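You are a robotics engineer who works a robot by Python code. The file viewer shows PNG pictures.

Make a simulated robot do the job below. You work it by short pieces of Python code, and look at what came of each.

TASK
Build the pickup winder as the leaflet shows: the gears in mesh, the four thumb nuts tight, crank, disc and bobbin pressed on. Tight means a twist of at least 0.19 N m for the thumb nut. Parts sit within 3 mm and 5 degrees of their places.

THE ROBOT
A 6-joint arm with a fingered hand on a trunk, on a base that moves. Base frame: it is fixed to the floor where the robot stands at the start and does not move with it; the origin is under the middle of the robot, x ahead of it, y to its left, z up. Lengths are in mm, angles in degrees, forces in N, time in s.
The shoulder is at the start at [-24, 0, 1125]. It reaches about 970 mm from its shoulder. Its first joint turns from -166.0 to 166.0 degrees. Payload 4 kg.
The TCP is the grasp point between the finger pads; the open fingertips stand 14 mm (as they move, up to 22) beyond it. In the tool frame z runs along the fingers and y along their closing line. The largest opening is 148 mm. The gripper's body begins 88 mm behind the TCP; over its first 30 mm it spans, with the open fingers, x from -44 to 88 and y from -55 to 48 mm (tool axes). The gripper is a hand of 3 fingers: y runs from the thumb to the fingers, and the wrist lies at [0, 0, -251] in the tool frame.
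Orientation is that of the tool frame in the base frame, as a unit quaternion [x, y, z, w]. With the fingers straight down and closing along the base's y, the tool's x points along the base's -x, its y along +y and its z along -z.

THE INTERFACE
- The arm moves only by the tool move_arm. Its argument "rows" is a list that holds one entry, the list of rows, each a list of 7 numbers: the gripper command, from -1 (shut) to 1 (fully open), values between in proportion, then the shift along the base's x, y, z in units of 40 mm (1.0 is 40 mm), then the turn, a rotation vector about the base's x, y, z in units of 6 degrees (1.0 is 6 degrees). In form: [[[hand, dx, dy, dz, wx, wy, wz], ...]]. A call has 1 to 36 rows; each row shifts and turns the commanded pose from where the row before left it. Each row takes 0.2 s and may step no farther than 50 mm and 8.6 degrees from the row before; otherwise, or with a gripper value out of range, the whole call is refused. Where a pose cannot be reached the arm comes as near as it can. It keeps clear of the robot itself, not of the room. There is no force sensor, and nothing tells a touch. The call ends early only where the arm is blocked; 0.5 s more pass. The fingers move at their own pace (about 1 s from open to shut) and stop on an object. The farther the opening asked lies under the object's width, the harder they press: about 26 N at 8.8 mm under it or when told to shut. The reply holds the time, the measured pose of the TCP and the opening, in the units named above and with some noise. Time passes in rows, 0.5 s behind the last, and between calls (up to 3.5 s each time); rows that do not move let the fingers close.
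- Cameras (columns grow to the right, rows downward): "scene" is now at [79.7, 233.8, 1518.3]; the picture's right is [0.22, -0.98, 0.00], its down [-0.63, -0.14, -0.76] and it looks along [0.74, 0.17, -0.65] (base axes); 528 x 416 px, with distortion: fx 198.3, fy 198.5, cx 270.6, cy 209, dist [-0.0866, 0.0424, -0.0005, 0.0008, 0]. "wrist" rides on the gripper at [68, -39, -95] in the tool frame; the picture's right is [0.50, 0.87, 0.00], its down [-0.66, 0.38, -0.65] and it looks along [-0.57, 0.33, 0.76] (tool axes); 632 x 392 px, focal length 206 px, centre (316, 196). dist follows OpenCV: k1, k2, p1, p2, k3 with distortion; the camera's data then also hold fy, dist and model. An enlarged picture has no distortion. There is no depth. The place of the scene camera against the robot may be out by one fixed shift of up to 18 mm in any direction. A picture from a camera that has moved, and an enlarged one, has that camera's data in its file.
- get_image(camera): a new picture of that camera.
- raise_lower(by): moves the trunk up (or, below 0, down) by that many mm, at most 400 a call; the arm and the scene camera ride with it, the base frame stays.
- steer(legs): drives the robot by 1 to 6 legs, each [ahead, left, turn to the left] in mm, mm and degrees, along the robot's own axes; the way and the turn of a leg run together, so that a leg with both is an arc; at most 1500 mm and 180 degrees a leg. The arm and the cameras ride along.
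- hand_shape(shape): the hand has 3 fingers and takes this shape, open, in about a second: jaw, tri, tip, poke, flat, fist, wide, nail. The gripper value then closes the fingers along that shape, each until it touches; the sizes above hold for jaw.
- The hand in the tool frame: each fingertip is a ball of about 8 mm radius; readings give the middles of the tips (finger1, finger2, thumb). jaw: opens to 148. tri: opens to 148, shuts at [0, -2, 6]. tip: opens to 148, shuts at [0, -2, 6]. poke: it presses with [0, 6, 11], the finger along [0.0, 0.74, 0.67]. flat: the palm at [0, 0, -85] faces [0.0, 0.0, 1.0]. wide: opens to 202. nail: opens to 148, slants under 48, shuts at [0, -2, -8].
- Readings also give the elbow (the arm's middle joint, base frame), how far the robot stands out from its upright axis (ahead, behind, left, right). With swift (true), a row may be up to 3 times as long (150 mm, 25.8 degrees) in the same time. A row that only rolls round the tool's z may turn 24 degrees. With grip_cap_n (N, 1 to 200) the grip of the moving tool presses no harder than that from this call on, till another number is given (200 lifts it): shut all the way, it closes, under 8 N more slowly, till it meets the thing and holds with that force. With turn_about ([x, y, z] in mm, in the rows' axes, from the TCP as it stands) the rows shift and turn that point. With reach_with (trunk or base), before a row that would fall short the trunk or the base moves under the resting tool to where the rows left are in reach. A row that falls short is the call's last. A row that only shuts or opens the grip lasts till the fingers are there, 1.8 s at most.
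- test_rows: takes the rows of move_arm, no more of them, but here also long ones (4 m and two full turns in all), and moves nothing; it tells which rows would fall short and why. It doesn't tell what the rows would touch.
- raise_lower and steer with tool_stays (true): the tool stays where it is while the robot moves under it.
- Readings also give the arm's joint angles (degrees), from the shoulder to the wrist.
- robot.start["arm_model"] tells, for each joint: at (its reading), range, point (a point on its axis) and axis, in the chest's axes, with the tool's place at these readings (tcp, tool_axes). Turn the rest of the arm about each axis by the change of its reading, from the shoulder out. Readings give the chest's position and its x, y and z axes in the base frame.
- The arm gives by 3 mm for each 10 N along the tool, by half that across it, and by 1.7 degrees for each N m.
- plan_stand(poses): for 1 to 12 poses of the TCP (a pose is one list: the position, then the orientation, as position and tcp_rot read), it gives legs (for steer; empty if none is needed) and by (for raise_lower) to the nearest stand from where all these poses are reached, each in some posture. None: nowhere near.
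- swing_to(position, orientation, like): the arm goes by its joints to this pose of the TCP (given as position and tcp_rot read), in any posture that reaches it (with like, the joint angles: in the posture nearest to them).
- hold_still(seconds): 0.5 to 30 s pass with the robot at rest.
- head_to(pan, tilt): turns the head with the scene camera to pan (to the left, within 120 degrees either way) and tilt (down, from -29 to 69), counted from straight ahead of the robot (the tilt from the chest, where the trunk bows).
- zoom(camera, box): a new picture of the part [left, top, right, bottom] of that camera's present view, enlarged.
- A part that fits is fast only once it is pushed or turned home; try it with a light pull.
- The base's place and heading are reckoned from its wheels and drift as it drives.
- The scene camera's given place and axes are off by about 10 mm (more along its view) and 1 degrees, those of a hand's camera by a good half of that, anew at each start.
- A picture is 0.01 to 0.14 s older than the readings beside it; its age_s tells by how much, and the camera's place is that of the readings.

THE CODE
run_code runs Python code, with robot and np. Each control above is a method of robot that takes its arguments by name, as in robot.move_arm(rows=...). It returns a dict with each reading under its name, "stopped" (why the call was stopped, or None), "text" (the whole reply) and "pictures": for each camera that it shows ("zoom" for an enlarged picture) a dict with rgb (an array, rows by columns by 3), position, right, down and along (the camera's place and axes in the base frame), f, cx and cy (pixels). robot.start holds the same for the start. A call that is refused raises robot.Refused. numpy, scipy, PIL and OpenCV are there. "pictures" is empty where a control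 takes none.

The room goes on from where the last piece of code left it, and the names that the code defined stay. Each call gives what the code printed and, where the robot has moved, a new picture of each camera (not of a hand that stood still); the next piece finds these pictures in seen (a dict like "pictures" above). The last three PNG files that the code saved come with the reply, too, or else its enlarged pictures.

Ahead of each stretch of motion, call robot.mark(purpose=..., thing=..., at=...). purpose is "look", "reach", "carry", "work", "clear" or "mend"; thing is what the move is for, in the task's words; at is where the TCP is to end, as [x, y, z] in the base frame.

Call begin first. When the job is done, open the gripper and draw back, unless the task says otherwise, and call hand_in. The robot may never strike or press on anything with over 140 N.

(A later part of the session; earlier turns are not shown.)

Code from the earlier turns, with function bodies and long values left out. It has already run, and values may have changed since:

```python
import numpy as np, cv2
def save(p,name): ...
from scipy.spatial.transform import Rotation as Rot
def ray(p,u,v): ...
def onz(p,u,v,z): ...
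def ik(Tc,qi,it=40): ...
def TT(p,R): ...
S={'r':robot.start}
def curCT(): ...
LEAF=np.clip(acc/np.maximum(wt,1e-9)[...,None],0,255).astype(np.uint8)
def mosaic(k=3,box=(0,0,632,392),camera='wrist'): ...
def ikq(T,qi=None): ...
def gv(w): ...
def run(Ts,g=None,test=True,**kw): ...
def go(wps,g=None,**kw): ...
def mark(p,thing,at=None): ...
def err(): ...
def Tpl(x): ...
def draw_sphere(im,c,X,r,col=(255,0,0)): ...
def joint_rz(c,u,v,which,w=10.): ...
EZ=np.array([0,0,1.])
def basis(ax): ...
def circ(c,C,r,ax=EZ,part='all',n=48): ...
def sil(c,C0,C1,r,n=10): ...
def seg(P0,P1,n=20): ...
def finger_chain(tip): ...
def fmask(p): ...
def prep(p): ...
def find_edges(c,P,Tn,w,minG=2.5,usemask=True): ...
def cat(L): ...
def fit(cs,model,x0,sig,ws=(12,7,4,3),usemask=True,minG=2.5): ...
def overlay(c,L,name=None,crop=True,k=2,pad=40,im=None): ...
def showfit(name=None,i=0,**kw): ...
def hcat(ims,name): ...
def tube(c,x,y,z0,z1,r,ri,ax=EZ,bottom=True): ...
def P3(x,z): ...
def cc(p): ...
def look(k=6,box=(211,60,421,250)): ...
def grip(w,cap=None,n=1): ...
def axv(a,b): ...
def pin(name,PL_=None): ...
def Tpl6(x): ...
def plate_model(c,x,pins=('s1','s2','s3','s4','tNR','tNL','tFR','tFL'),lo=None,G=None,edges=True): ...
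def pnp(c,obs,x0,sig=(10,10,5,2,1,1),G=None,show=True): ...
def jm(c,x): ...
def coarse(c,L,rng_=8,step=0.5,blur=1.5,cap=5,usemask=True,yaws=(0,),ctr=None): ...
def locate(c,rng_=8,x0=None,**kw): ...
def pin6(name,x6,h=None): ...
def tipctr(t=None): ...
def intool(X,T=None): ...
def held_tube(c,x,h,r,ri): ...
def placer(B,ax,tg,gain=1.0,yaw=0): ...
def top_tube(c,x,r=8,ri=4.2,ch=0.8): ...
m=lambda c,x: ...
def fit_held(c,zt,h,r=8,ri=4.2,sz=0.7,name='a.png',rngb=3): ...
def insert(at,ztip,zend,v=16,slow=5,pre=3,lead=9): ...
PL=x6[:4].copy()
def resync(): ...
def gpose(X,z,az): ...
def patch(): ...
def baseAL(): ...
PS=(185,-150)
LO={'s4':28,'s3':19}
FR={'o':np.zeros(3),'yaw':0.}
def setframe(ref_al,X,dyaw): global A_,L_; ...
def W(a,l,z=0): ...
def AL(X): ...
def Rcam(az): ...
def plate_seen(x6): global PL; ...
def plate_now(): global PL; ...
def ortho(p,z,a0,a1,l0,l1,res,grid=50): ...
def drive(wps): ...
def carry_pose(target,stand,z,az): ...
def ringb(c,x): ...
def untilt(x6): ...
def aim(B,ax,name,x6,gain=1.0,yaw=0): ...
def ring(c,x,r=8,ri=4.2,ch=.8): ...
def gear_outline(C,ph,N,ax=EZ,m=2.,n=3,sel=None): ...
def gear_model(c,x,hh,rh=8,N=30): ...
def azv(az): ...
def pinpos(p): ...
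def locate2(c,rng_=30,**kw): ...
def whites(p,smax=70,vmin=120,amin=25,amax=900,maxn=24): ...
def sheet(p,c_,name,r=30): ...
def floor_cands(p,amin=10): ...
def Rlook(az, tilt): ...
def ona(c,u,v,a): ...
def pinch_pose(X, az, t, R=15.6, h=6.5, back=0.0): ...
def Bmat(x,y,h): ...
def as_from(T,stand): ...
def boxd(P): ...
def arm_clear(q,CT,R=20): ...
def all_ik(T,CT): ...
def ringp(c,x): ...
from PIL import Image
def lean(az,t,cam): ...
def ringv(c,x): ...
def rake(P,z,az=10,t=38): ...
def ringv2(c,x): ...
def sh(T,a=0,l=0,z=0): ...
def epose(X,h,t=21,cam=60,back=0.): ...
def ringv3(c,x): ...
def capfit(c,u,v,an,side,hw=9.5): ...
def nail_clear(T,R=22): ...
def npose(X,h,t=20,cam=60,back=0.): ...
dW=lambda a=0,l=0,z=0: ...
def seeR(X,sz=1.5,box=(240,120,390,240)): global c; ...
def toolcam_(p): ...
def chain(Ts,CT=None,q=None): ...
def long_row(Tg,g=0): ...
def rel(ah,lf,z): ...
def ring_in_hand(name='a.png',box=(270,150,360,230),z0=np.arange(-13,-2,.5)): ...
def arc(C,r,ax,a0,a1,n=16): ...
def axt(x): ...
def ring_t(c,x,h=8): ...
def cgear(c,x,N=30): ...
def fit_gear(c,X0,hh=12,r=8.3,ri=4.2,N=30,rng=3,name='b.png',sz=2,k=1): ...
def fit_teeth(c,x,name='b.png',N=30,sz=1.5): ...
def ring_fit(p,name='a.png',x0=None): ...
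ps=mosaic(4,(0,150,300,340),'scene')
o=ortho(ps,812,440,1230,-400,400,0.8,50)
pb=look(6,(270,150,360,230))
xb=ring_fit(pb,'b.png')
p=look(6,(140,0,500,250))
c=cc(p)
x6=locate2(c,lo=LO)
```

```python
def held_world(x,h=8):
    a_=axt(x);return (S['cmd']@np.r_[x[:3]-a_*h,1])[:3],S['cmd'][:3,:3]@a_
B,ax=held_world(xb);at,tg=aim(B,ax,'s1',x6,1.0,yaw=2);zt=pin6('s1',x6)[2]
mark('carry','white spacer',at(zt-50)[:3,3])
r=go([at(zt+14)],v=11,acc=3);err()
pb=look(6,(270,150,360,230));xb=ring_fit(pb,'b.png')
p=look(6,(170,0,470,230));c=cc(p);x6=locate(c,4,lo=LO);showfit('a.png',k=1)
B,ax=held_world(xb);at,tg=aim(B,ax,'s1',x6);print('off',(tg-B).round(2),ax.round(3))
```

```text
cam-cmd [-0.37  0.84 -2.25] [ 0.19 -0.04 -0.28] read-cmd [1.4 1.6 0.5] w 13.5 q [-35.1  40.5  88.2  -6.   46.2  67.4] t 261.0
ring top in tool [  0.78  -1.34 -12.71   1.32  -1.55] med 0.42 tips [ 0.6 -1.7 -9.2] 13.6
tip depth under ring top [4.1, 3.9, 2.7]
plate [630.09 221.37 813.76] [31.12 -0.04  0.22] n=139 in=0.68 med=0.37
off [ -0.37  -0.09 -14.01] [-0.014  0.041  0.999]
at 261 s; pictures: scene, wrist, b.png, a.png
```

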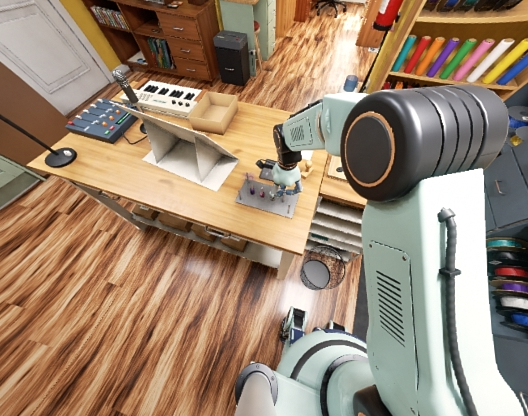

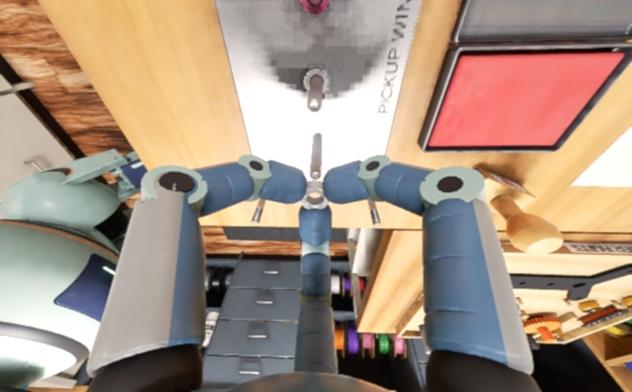

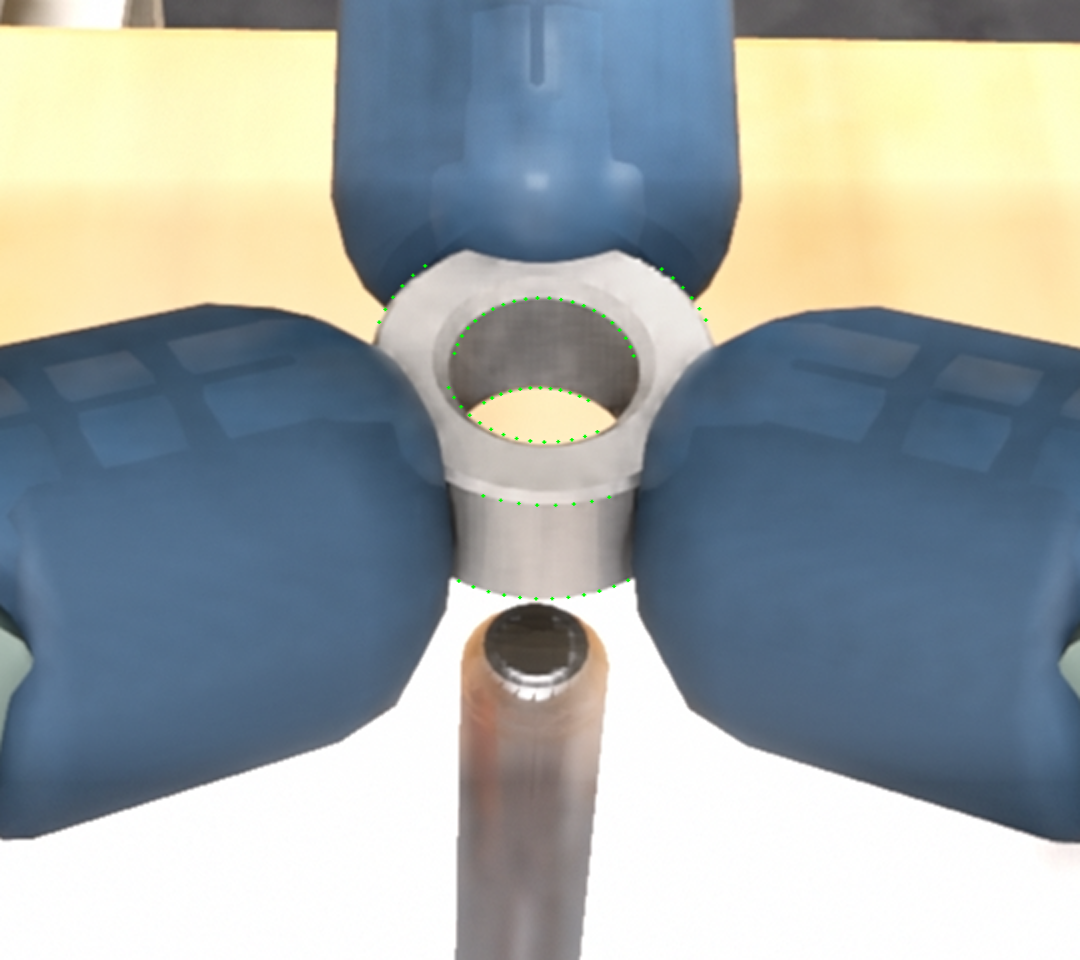

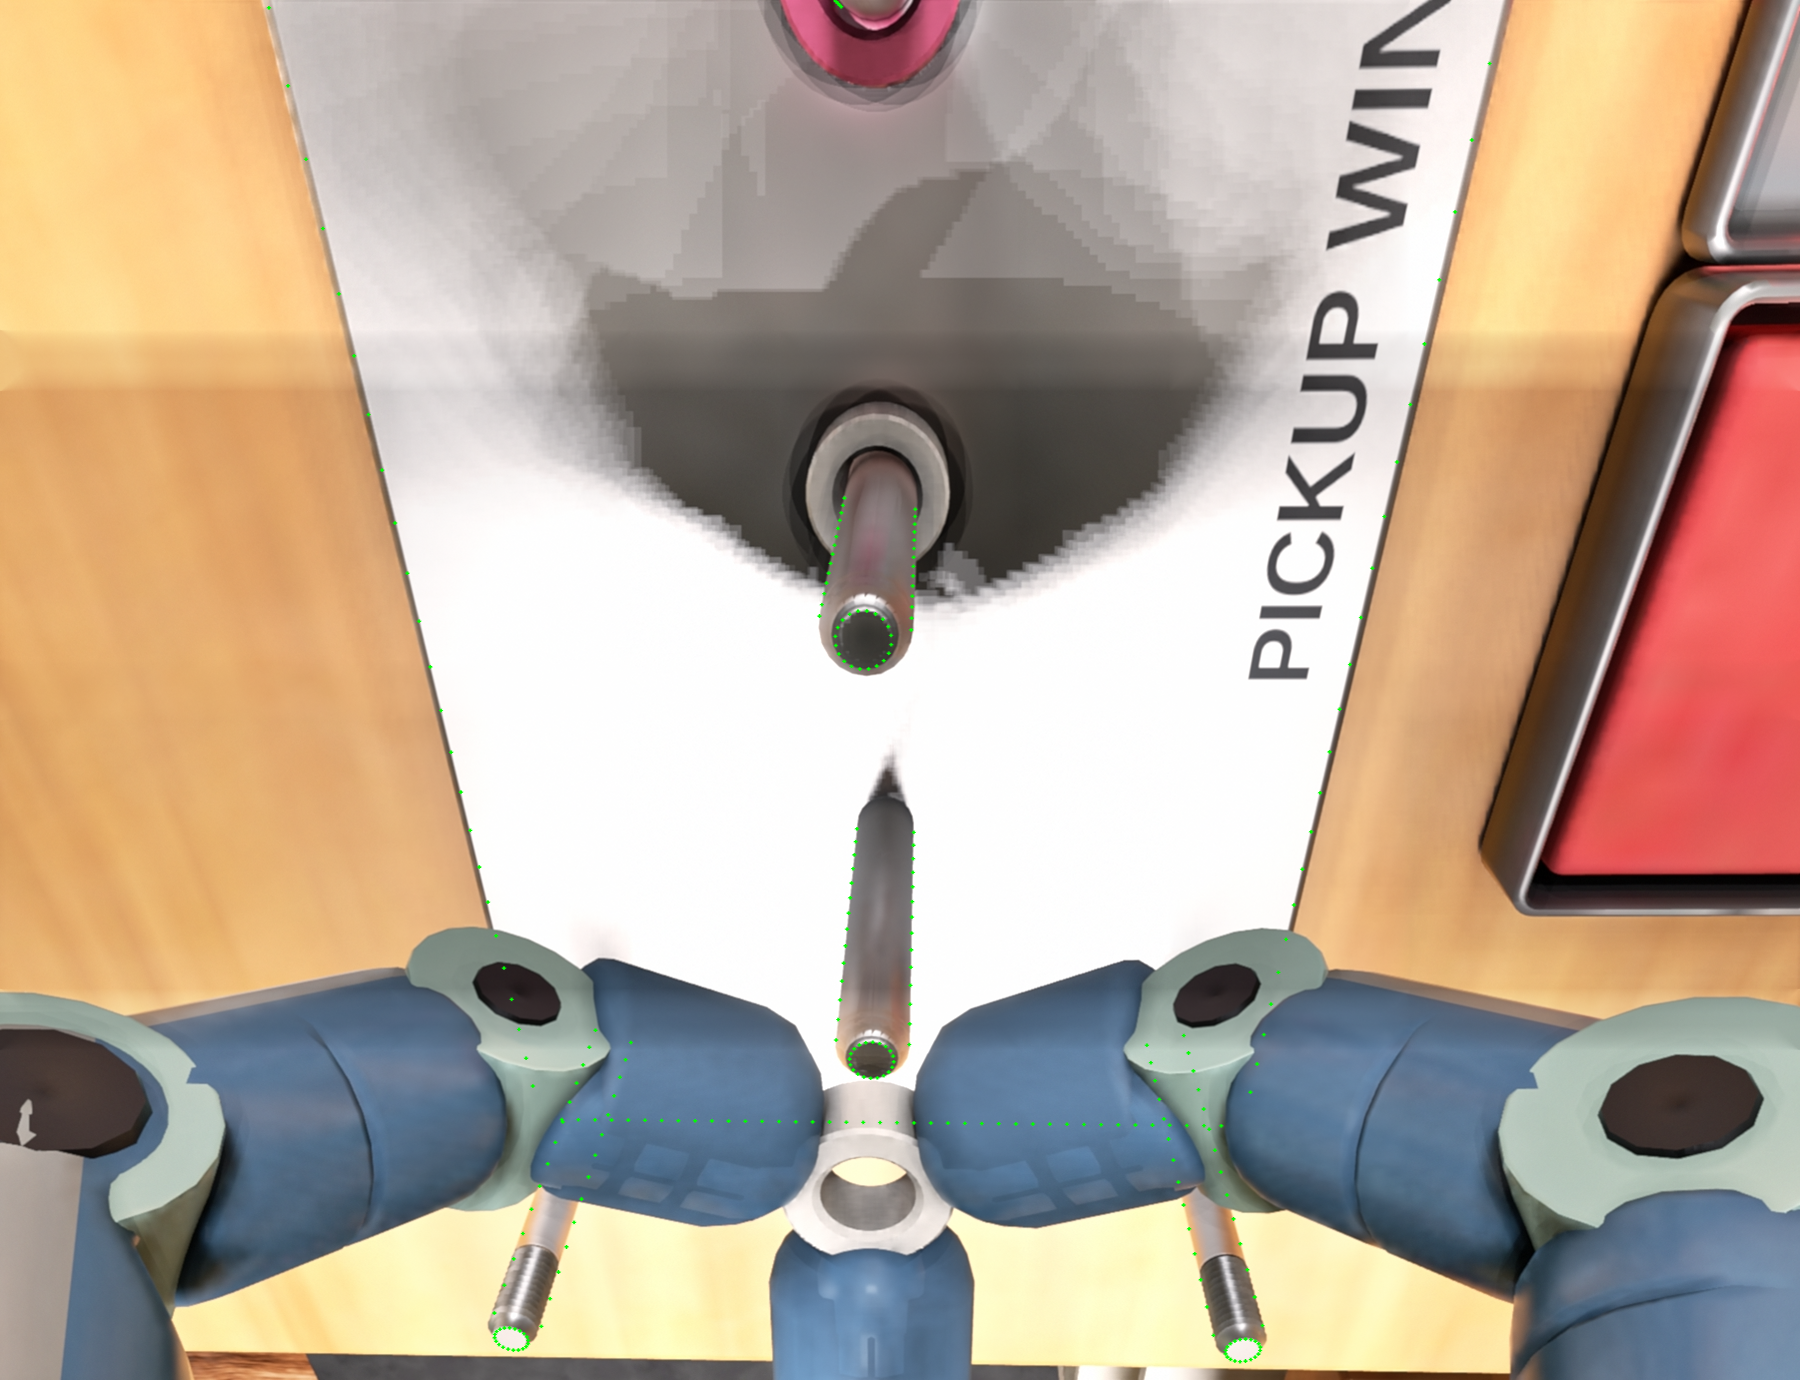

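```python
at,tg=aim(B,ax,'s1',x6,0.6);zt=pin6('s1',x6)[2]
mark('carry','white spacer',at(zt-51)[:3,3])
r=insert(at,zt,zt-51,v=14,slow=4);err()
p=look(4,(230,110,400,260));save(p,'a.png')
```

```text
cam-cmd [-0.19  1.26 -0.65] [-0.15  0.08 -0.28] read-cmd [0.1 1.3 0.2] w 13.6 q [-34.   47.   88.2  -4.9  38.9  65.9] t 263.4
at 263 s; pictures: scene, wrist, a.png
```

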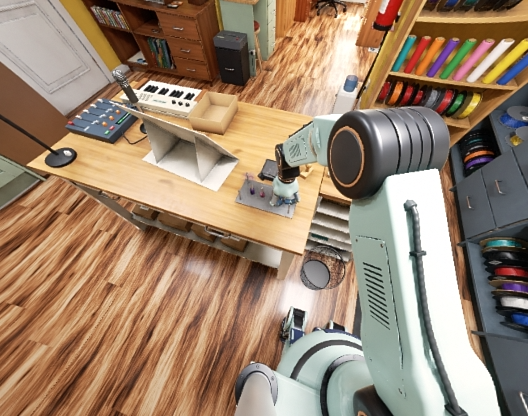

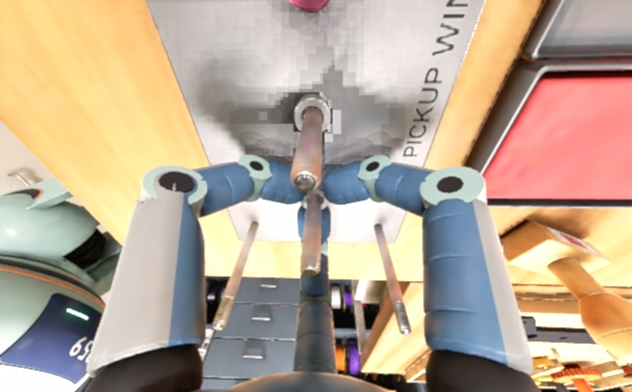

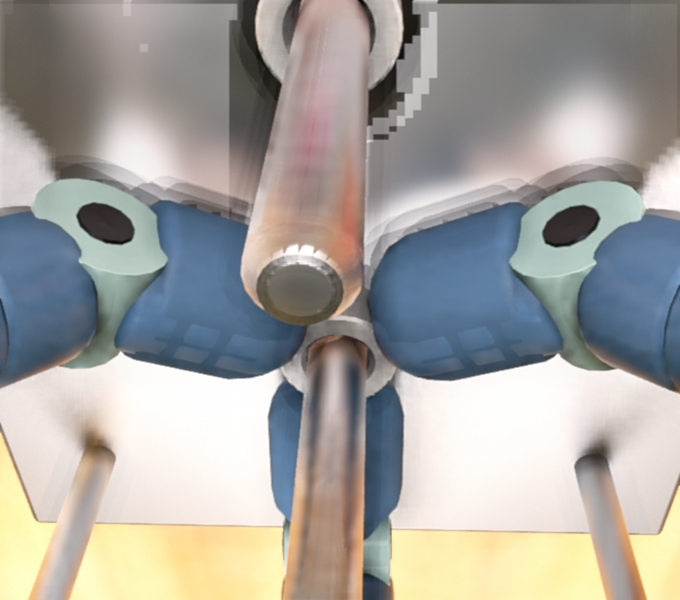

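```python
mark('clear','white spacer',sh(S['cmd'],0,0,125)[:3,3])
Tq=S['cmd'].copy()
r=run([Tq,Tq],[gv(18),gv(26)])
Tup=TT(P3(Tq[:3,3],945),Rcam(90))
r=go([sh(Tq,0,0,60),Tup],v=35,rad=10)
p=look(4,(200,0,440,170));save(p,'a.png')
ps=mosaic(4,(230,150,400,400),'scene');save(ps,'b.png')
hcat([ortho(ps,z_,200,900,-500,200,1.2,100) for z_ in (0,280)],'o.png')
```

```text
at 266 s; pictures: scene, wrist, a.png, b.png, o.png
```

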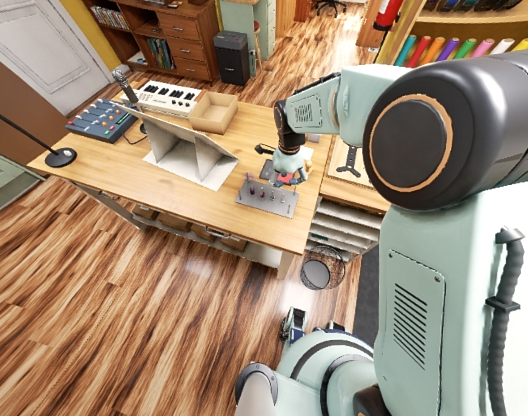

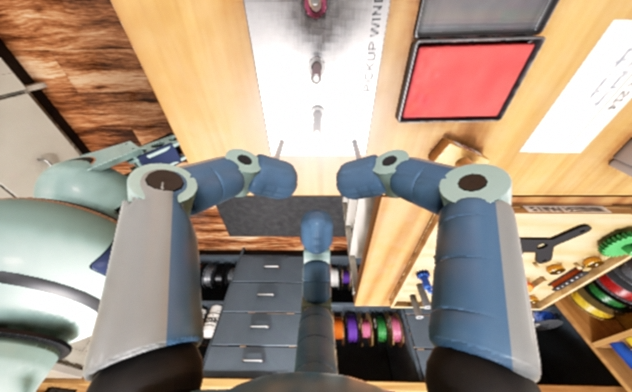

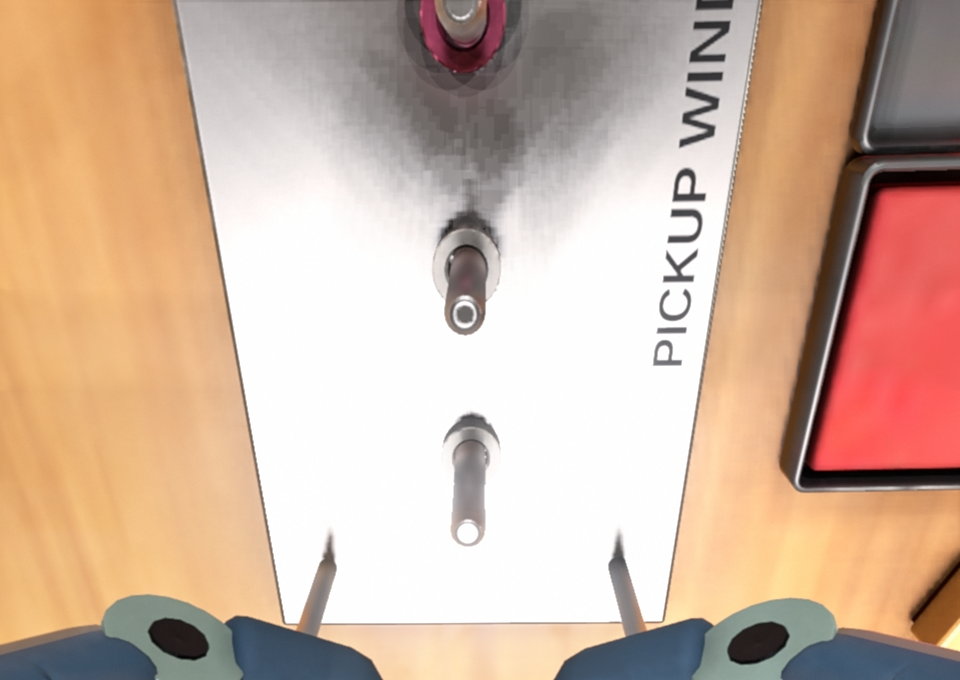

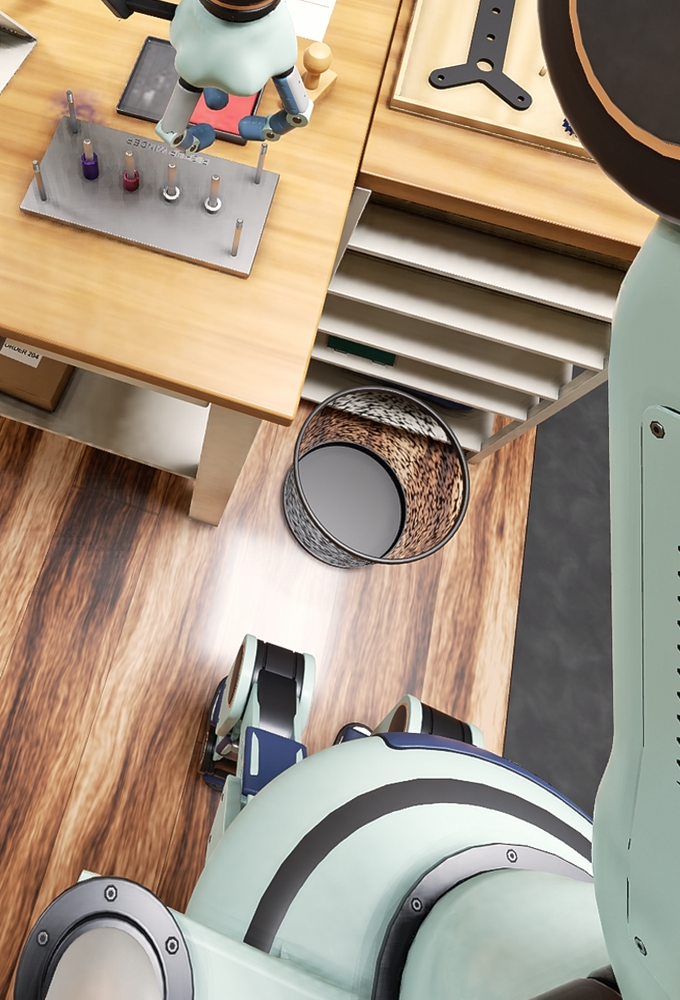

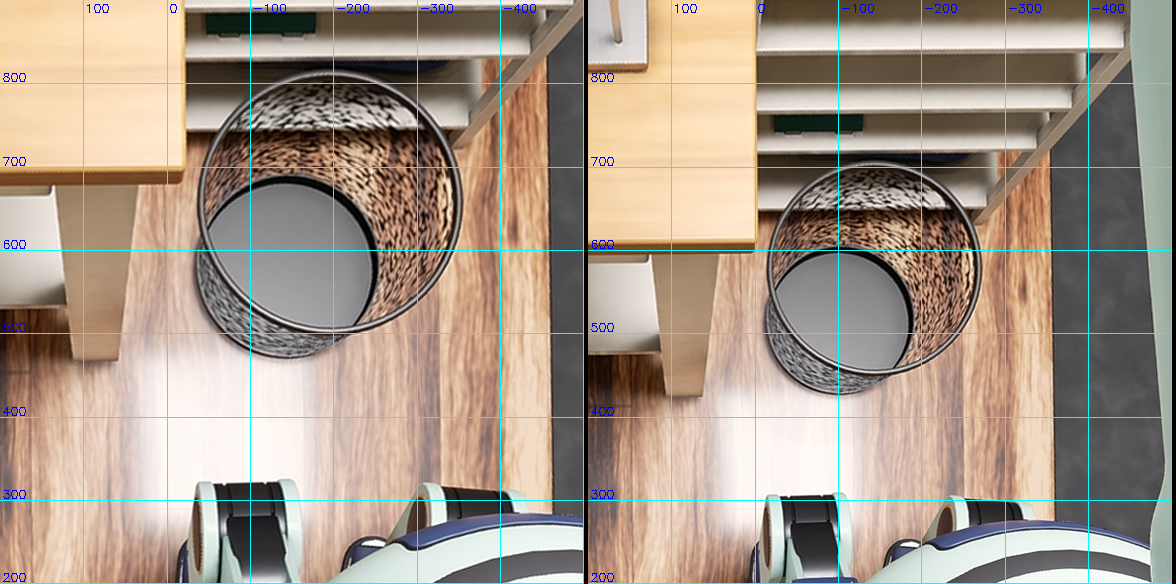

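```python
def B2(b): return TT(np.array([b[0],b[1],0.]),Rot.from_euler('z',b[2],degrees=True).as_matrix())
CTB=np.linalg.inv(B2(S['r']['robot x, y, heading']))@curCT()
def CT_at(a,l,h=0): p_=W(a,l);return B2([p_[0],p_[1],24.8+FR['yaw']+h])@CTB
def q_at(stand,a,l,z,cam):
    q,e=ik(np.linalg.inv(CT_at(*stand))@TT(W(a,l,z),Rcam(cam)),[-20,50,70,0,50,70],150);return q,e
for st in [(310,-420),(320,-425),(335,-440)]:
    print(st,round(np.hypot(st[0]-590,st[1]+140)))
    for nm,a,l,z,cam in [('red',975,-260,850,90),('red',975,-260,960,90),('s1',631,158,860,90),('s1',631,158,980,90),('s2',631,200,860,120)]:
        q,e=q_at(st,a,l,z,cam);print('  ',nm,z,round(np.hypot(a-st[0],l-st[1])),q.round(0),round(e,1))
for R_ in (640,660,680,700,720,740):
    print(R_,[q_at((0,0),R_*np.cos(np.radians(an)),R_*np.sin(np.radians(an)),z,90)[0][2].round(0) for an in (0,30,60) for z in (820,960)])
```

```text
(310, -420) 396
   red 850 684 [-13.  67.  36.  -2.  70.  44.] 0.0
   red 960 684 [-13.  60.  31.  -2.  81.  44.] 0.0
   s1 860 661 [-59.  60.  55.  -8.  61.  93.] 0.0
   s1 980 661 [-60.  52.  51.  -7.  73.  92.] 0.0
   s2 860 698 [-61.  70.  35.  -7.  71.  63.] 0.0
(320, -425) 393
   red 850 675 [-14.  64.  42.  -2.  67.  44.] 0.0
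   red 960 675 [-14.  57.  38.  -2.  78.  44.] 0.0
   s1 860 661 [-60.  60.  56.  -8.  61.  94.] 0.0
   s1 980 661 [-61.  52.  51.  -7.  73.  93.] 0.0
   s2 860 698 [-62.  70.  35.  -7.  71.  64.] 0.0
(335, -440) 394
   red 850 665 [-15.  61.  48.  -2.  64.  46.] 0.0
   red 960 665 [-15.  54.  45.  -2.  74.  46.] 0.0
   s1 860 667 [-62.  62.  53.  -8.  62.  95.] 0.0
   s1 980 667 [-63.  54.  49.  -7.  74.  95.] 0.0
   s2 860 705 [-63.  73.  29.  -7.  74.  65.] 0.0
640 [np.float64(58.0), np.float64(56.0), np.float64(59.0), np.float64(57.0), np.float64(63.0), np.float64(61.0)]
660 [np.float64(49.0), np.float64(47.0), np.float64(51.0), np.float64(48.0), np.float64(55.0), np.float64(53.0)]
680 [np.float64(37.0), np.float64(34.0), np.float64(39.0), np.float64(36.0), np.float64(45.0), np.float64(43.0)]
700 [np.float64(15.0), np.float64(11.0), np.float64(16.0), np.float64(10.0), np.float64(31.0), np.float64(26.0)]
720 [np.float64(-0.0), np.float64(0.0), np.float64(30.0), np.float64(30.0), np.float64(23.0), np.float64(19.0)]
740 [np.float64(-3.0), np.float64(-3.0), np.float64(30.0), np.float64(30.0), np.float64(16.0), np.float64(17.0)]
at 266 s; pictures: none, as the robot has not moved
```

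```python
b=S['r']['robot x, y, heading']
for an in (45,52,58,64):
    Tq=TT(rel(665*np.cos(np.radians(an)),665*np.sin(np.radians(an)),900),Rcam(90))
    print(an,robot.test_rows(rows=[[[float(v) for v in long_row(Tq)]]])['text'].split('\n')[0])
Image.fromarray(LEAF if isinstance(LEAF,np.ndarray) else np.array(LEAF)).save('leaf.png')
```

```text
45 every row is in reach
52 every row is in reach
58 every row is in reach
64 every row is in reach
at 266 s; pictures: scene, wrist
```

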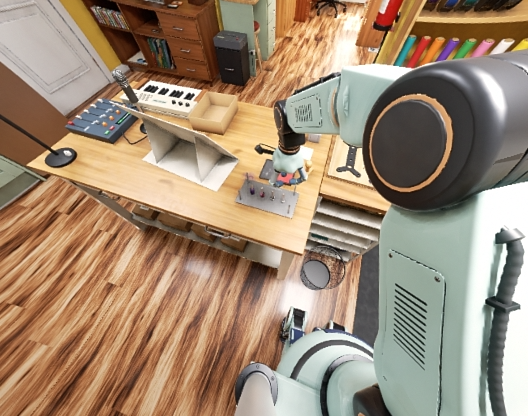

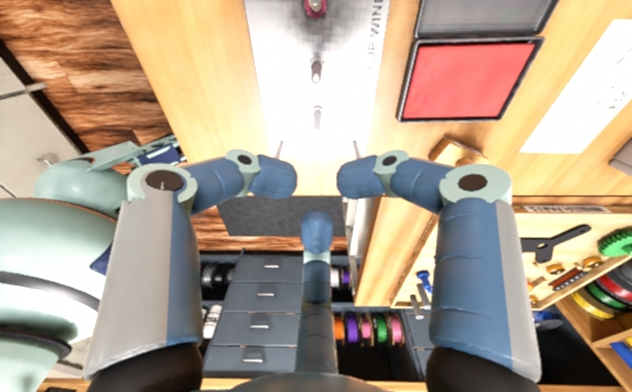

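View /tmp/leaf_full.png

```text
The path /tmp/leaf_full.png does not exist. Please provide a valid path.
```

```python
import os;print(os.getcwd(),type(LEAF),np.array(LEAF).shape)
L_img=np.array(LEAF);Image.fromarray(L_img).save('leaf2.png')
```

```text
/workdir/runs/start0 <class 'numpy.ndarray'> (1782, 2520, 3)
at 266 s; pictures: none, as the robot has not moved
```

View /workdir/runs/start0/leaf2.png

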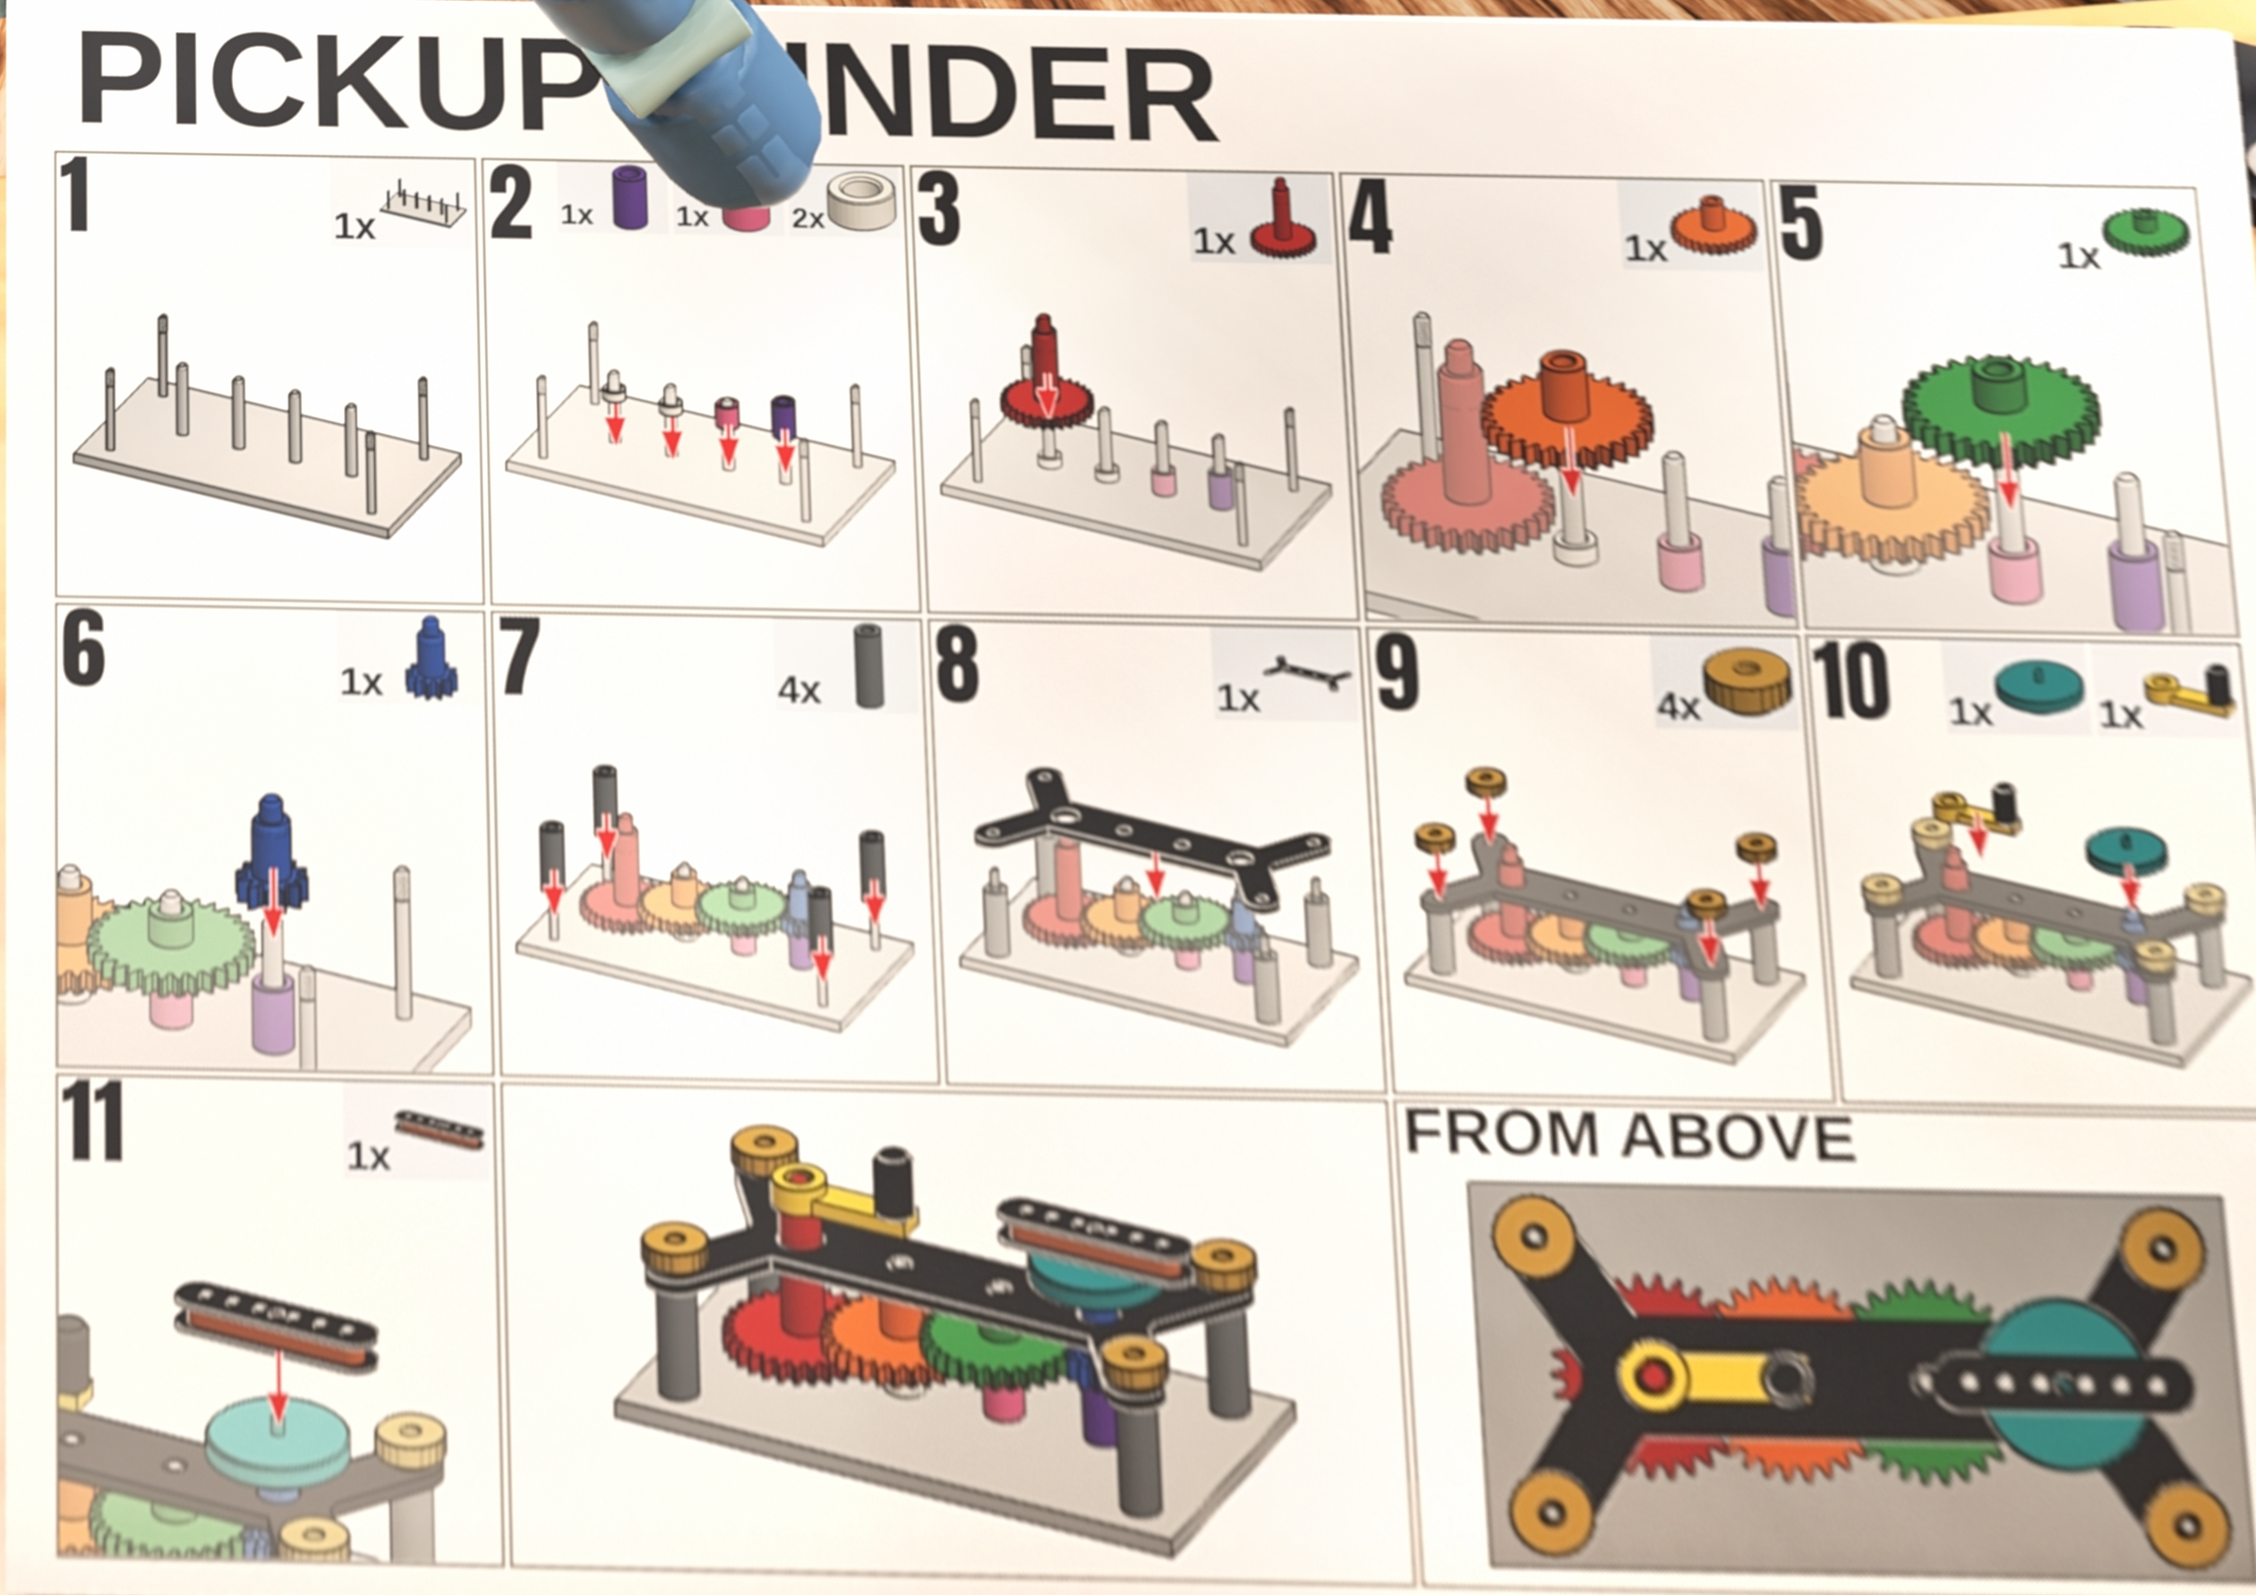

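```python
ST=(330,-438)
Tq=carry_pose(W(972,-255),ST,940,60);print(ikq(Tq)[0].round(0))
mark('reach','red gear',W(975,-260,855))
r=go([Tq],g=gv(34),v=45)
r=drive([(215,-322),ST])
p=look(6,(200,0,440,200));c=cc(p);save(p,'a.png')
```

```text
[-17.  55.  44.  -2.  73.  76.]
base [ 329.3 -436.9] -1.3 tcp [ 969.7 -248.   940. ] t 271.7
at 272 s; pictures: scene, wrist, a.png
```

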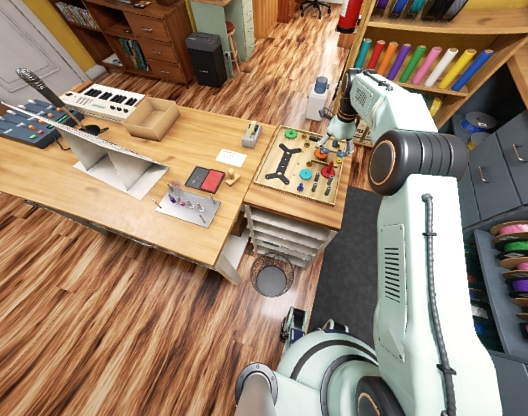

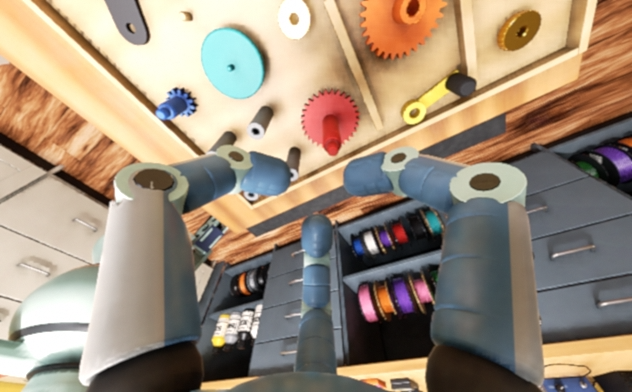

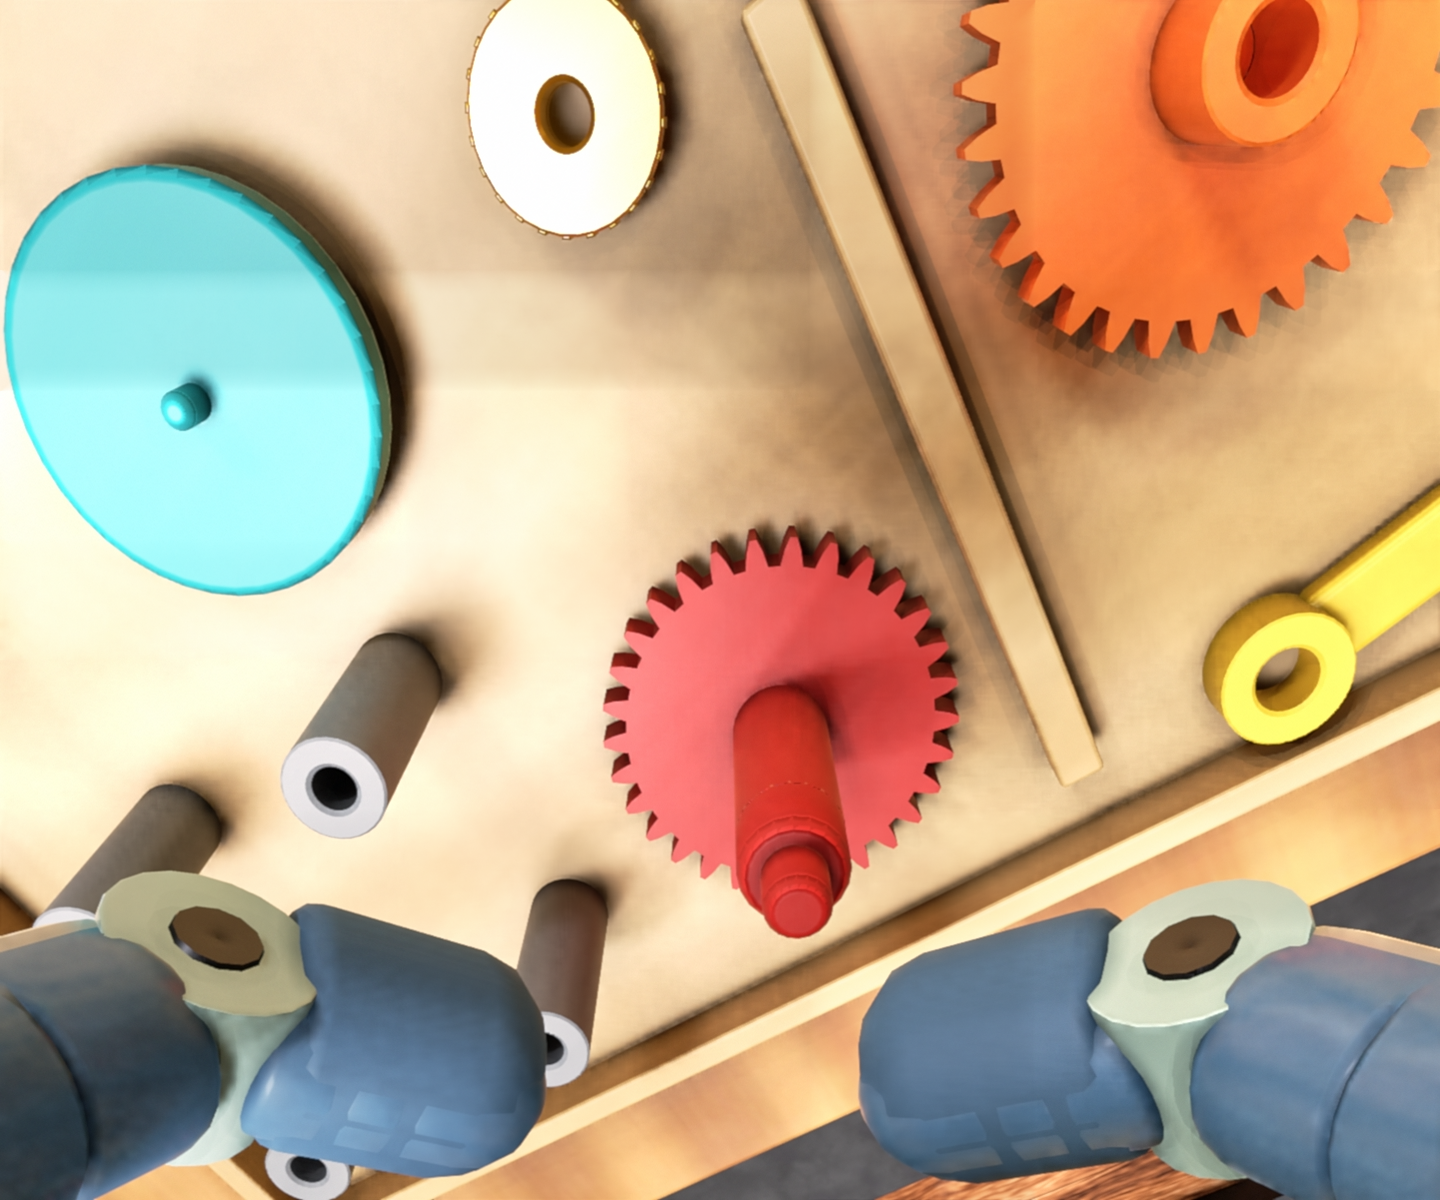

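```python
def find_gear(c,X0,N=30,rng=6,sz=2,n=8):
    best=None
    for ph in np.arange(0,360/N,360/N/n):
        s,d,_=coarse(c,[gear_outline(X0,ph,N)],rng,.5,blur=1.5)
        if best is None or s>best[0]:best=(s,d,ph)
    y=fit(c,lambda c,x:[gear_outline(x[:3],x[3],N)],[*(X0+best[1]),best[2]],[3,3,sz,3],ws=(7,5,4,3));print('gear',AL(y[:3]).round(2),y[3].round(2),S['q'],S['sd'].round(2));return y
yg=find_gear(c,onz(c,783,712,815.5))
def height_on(c,C,u,v):
    o,d=ray(c,u,v);A=np.c_[d,-EZ];t=np.linalg.lstsq(A,C-o,rcond=None)[0];return t[1],np.linalg.norm(A@t-(C-o))
print('stub top',height_on(c,yg[:3],797,910),'shoulder',height_on(c,yg[:3],795,868))
def tall(c,x,C,ax=EZ):
    r,hs,rs,ht=x
    return [sil(c,C+ax*3,C+ax*(hs-3),r,16),circ(c,C,r,ax,(-70,70)),circ(c,C+ax*hs,r-1,ax,(-100,100)),circ(c,C+ax*ht,rs-1.3,ax),sil(c,C+ax*(hs+2),C+ax*(ht-2),rs,6)]
xt=fit(c,lambda c,x:tall(c,x,yg[:3]),[8.5,height_on(c,yg[:3],795,868)[0],5.2,height_on(c,yg[:3],797,910)[0]],[1,3,1,3],ws=(6,4,3),minG=1);print(xt.round(2),S['q'])
overlay(c,tall(c,xt,yg[:3])+[gear_outline(yg[:3],yg[3],30)],'b.png',k=2)
for nm,(u,v,z) in dict(post1=(335,787,857.5),post2=(550,1048,857.5),post3=(308,1165,857.5),disc=(183,408,832),nut=(565,113,818.5),crank=(1288,678,817)).items():print(nm,AL(onz(c,u,v,z)).round(1))
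```

```text
gear [ 976.64 -261.97  814.35] 4.22 n=205 in=0.93 med=0.22 [0.03 0.09 0.23 0.04]
stub top (np.float64(65.99075875817873), np.float64(0.06755346910729332)) shoulder (np.float64(53.36540533242868), np.float64(0.3663023492173803))
[ 8.43 52.81  5.18 67.06] n=138 in=0.77 med=0.56
post1 [ 921.1 -220.8  857.5]
post2 [ 922.2 -276.1  857.5]
post3 [ 866.8 -275.5  857.5]
disc [ 927.2 -172.2  832. ]
nut [ 991.1 -172.5  818.5]
crank [1057.2 -296.4  817. ]
at 272 s; pictures: b.png
```

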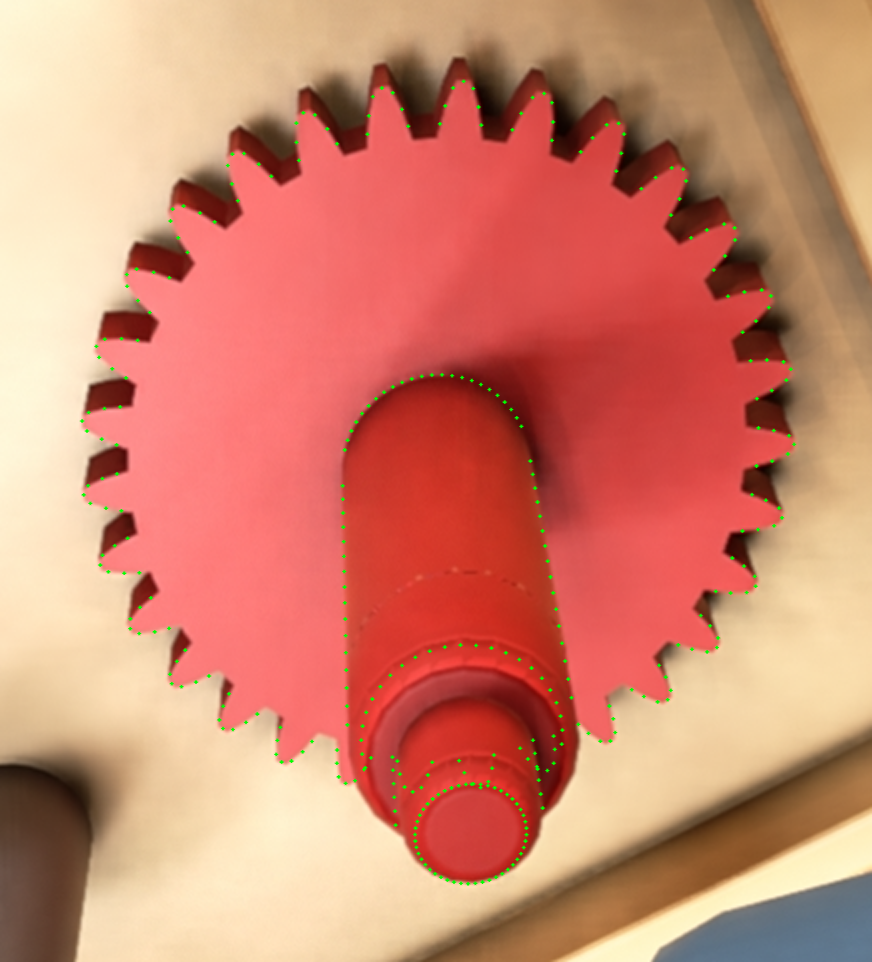

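```python
RED=dict(r=8.45,hs=56,rs=5.1,ht=67);XG=yg[:3].copy()
Tg=gpose(XG,XG[2]+40-8.3,60);mark('reach','red gear',Tg[:3,3])
r=go([sh(Tg,0,0,48),Tg],g=gv(30),v=20,rad=15)
p=look(6,(230,60,400,260));c=cc(p);y=fit_teeth(c,yg);print('off',intool(y[:3]+EZ*40).round(1))
assert np.linalg.norm(intool(y[:3]+EZ*40)[:2])<2.5
r=grip(None,7)
mark('carry','red gear')
r=go([sh(S['cmd'],0,0,30)],v=12,acc=5)
p=look(6,(230,60,400,260));c=cc(p);save(p,'a.png')
```

```text
gear [ 975.3  -260.86  814.76] 4.08 n=121 in=0.91 med=0.32 [0.03 0.09 0.16 0.05]
off [-0.3 -0.8 -8.7]
w 13.5 [[11.3, 6.9, -9.4], [-11.1, 7.0, -8.7], [-0.8, -14.4, -7.7]] t 274.4
at 276 s; pictures: scene, wrist, b.png, a.png
```

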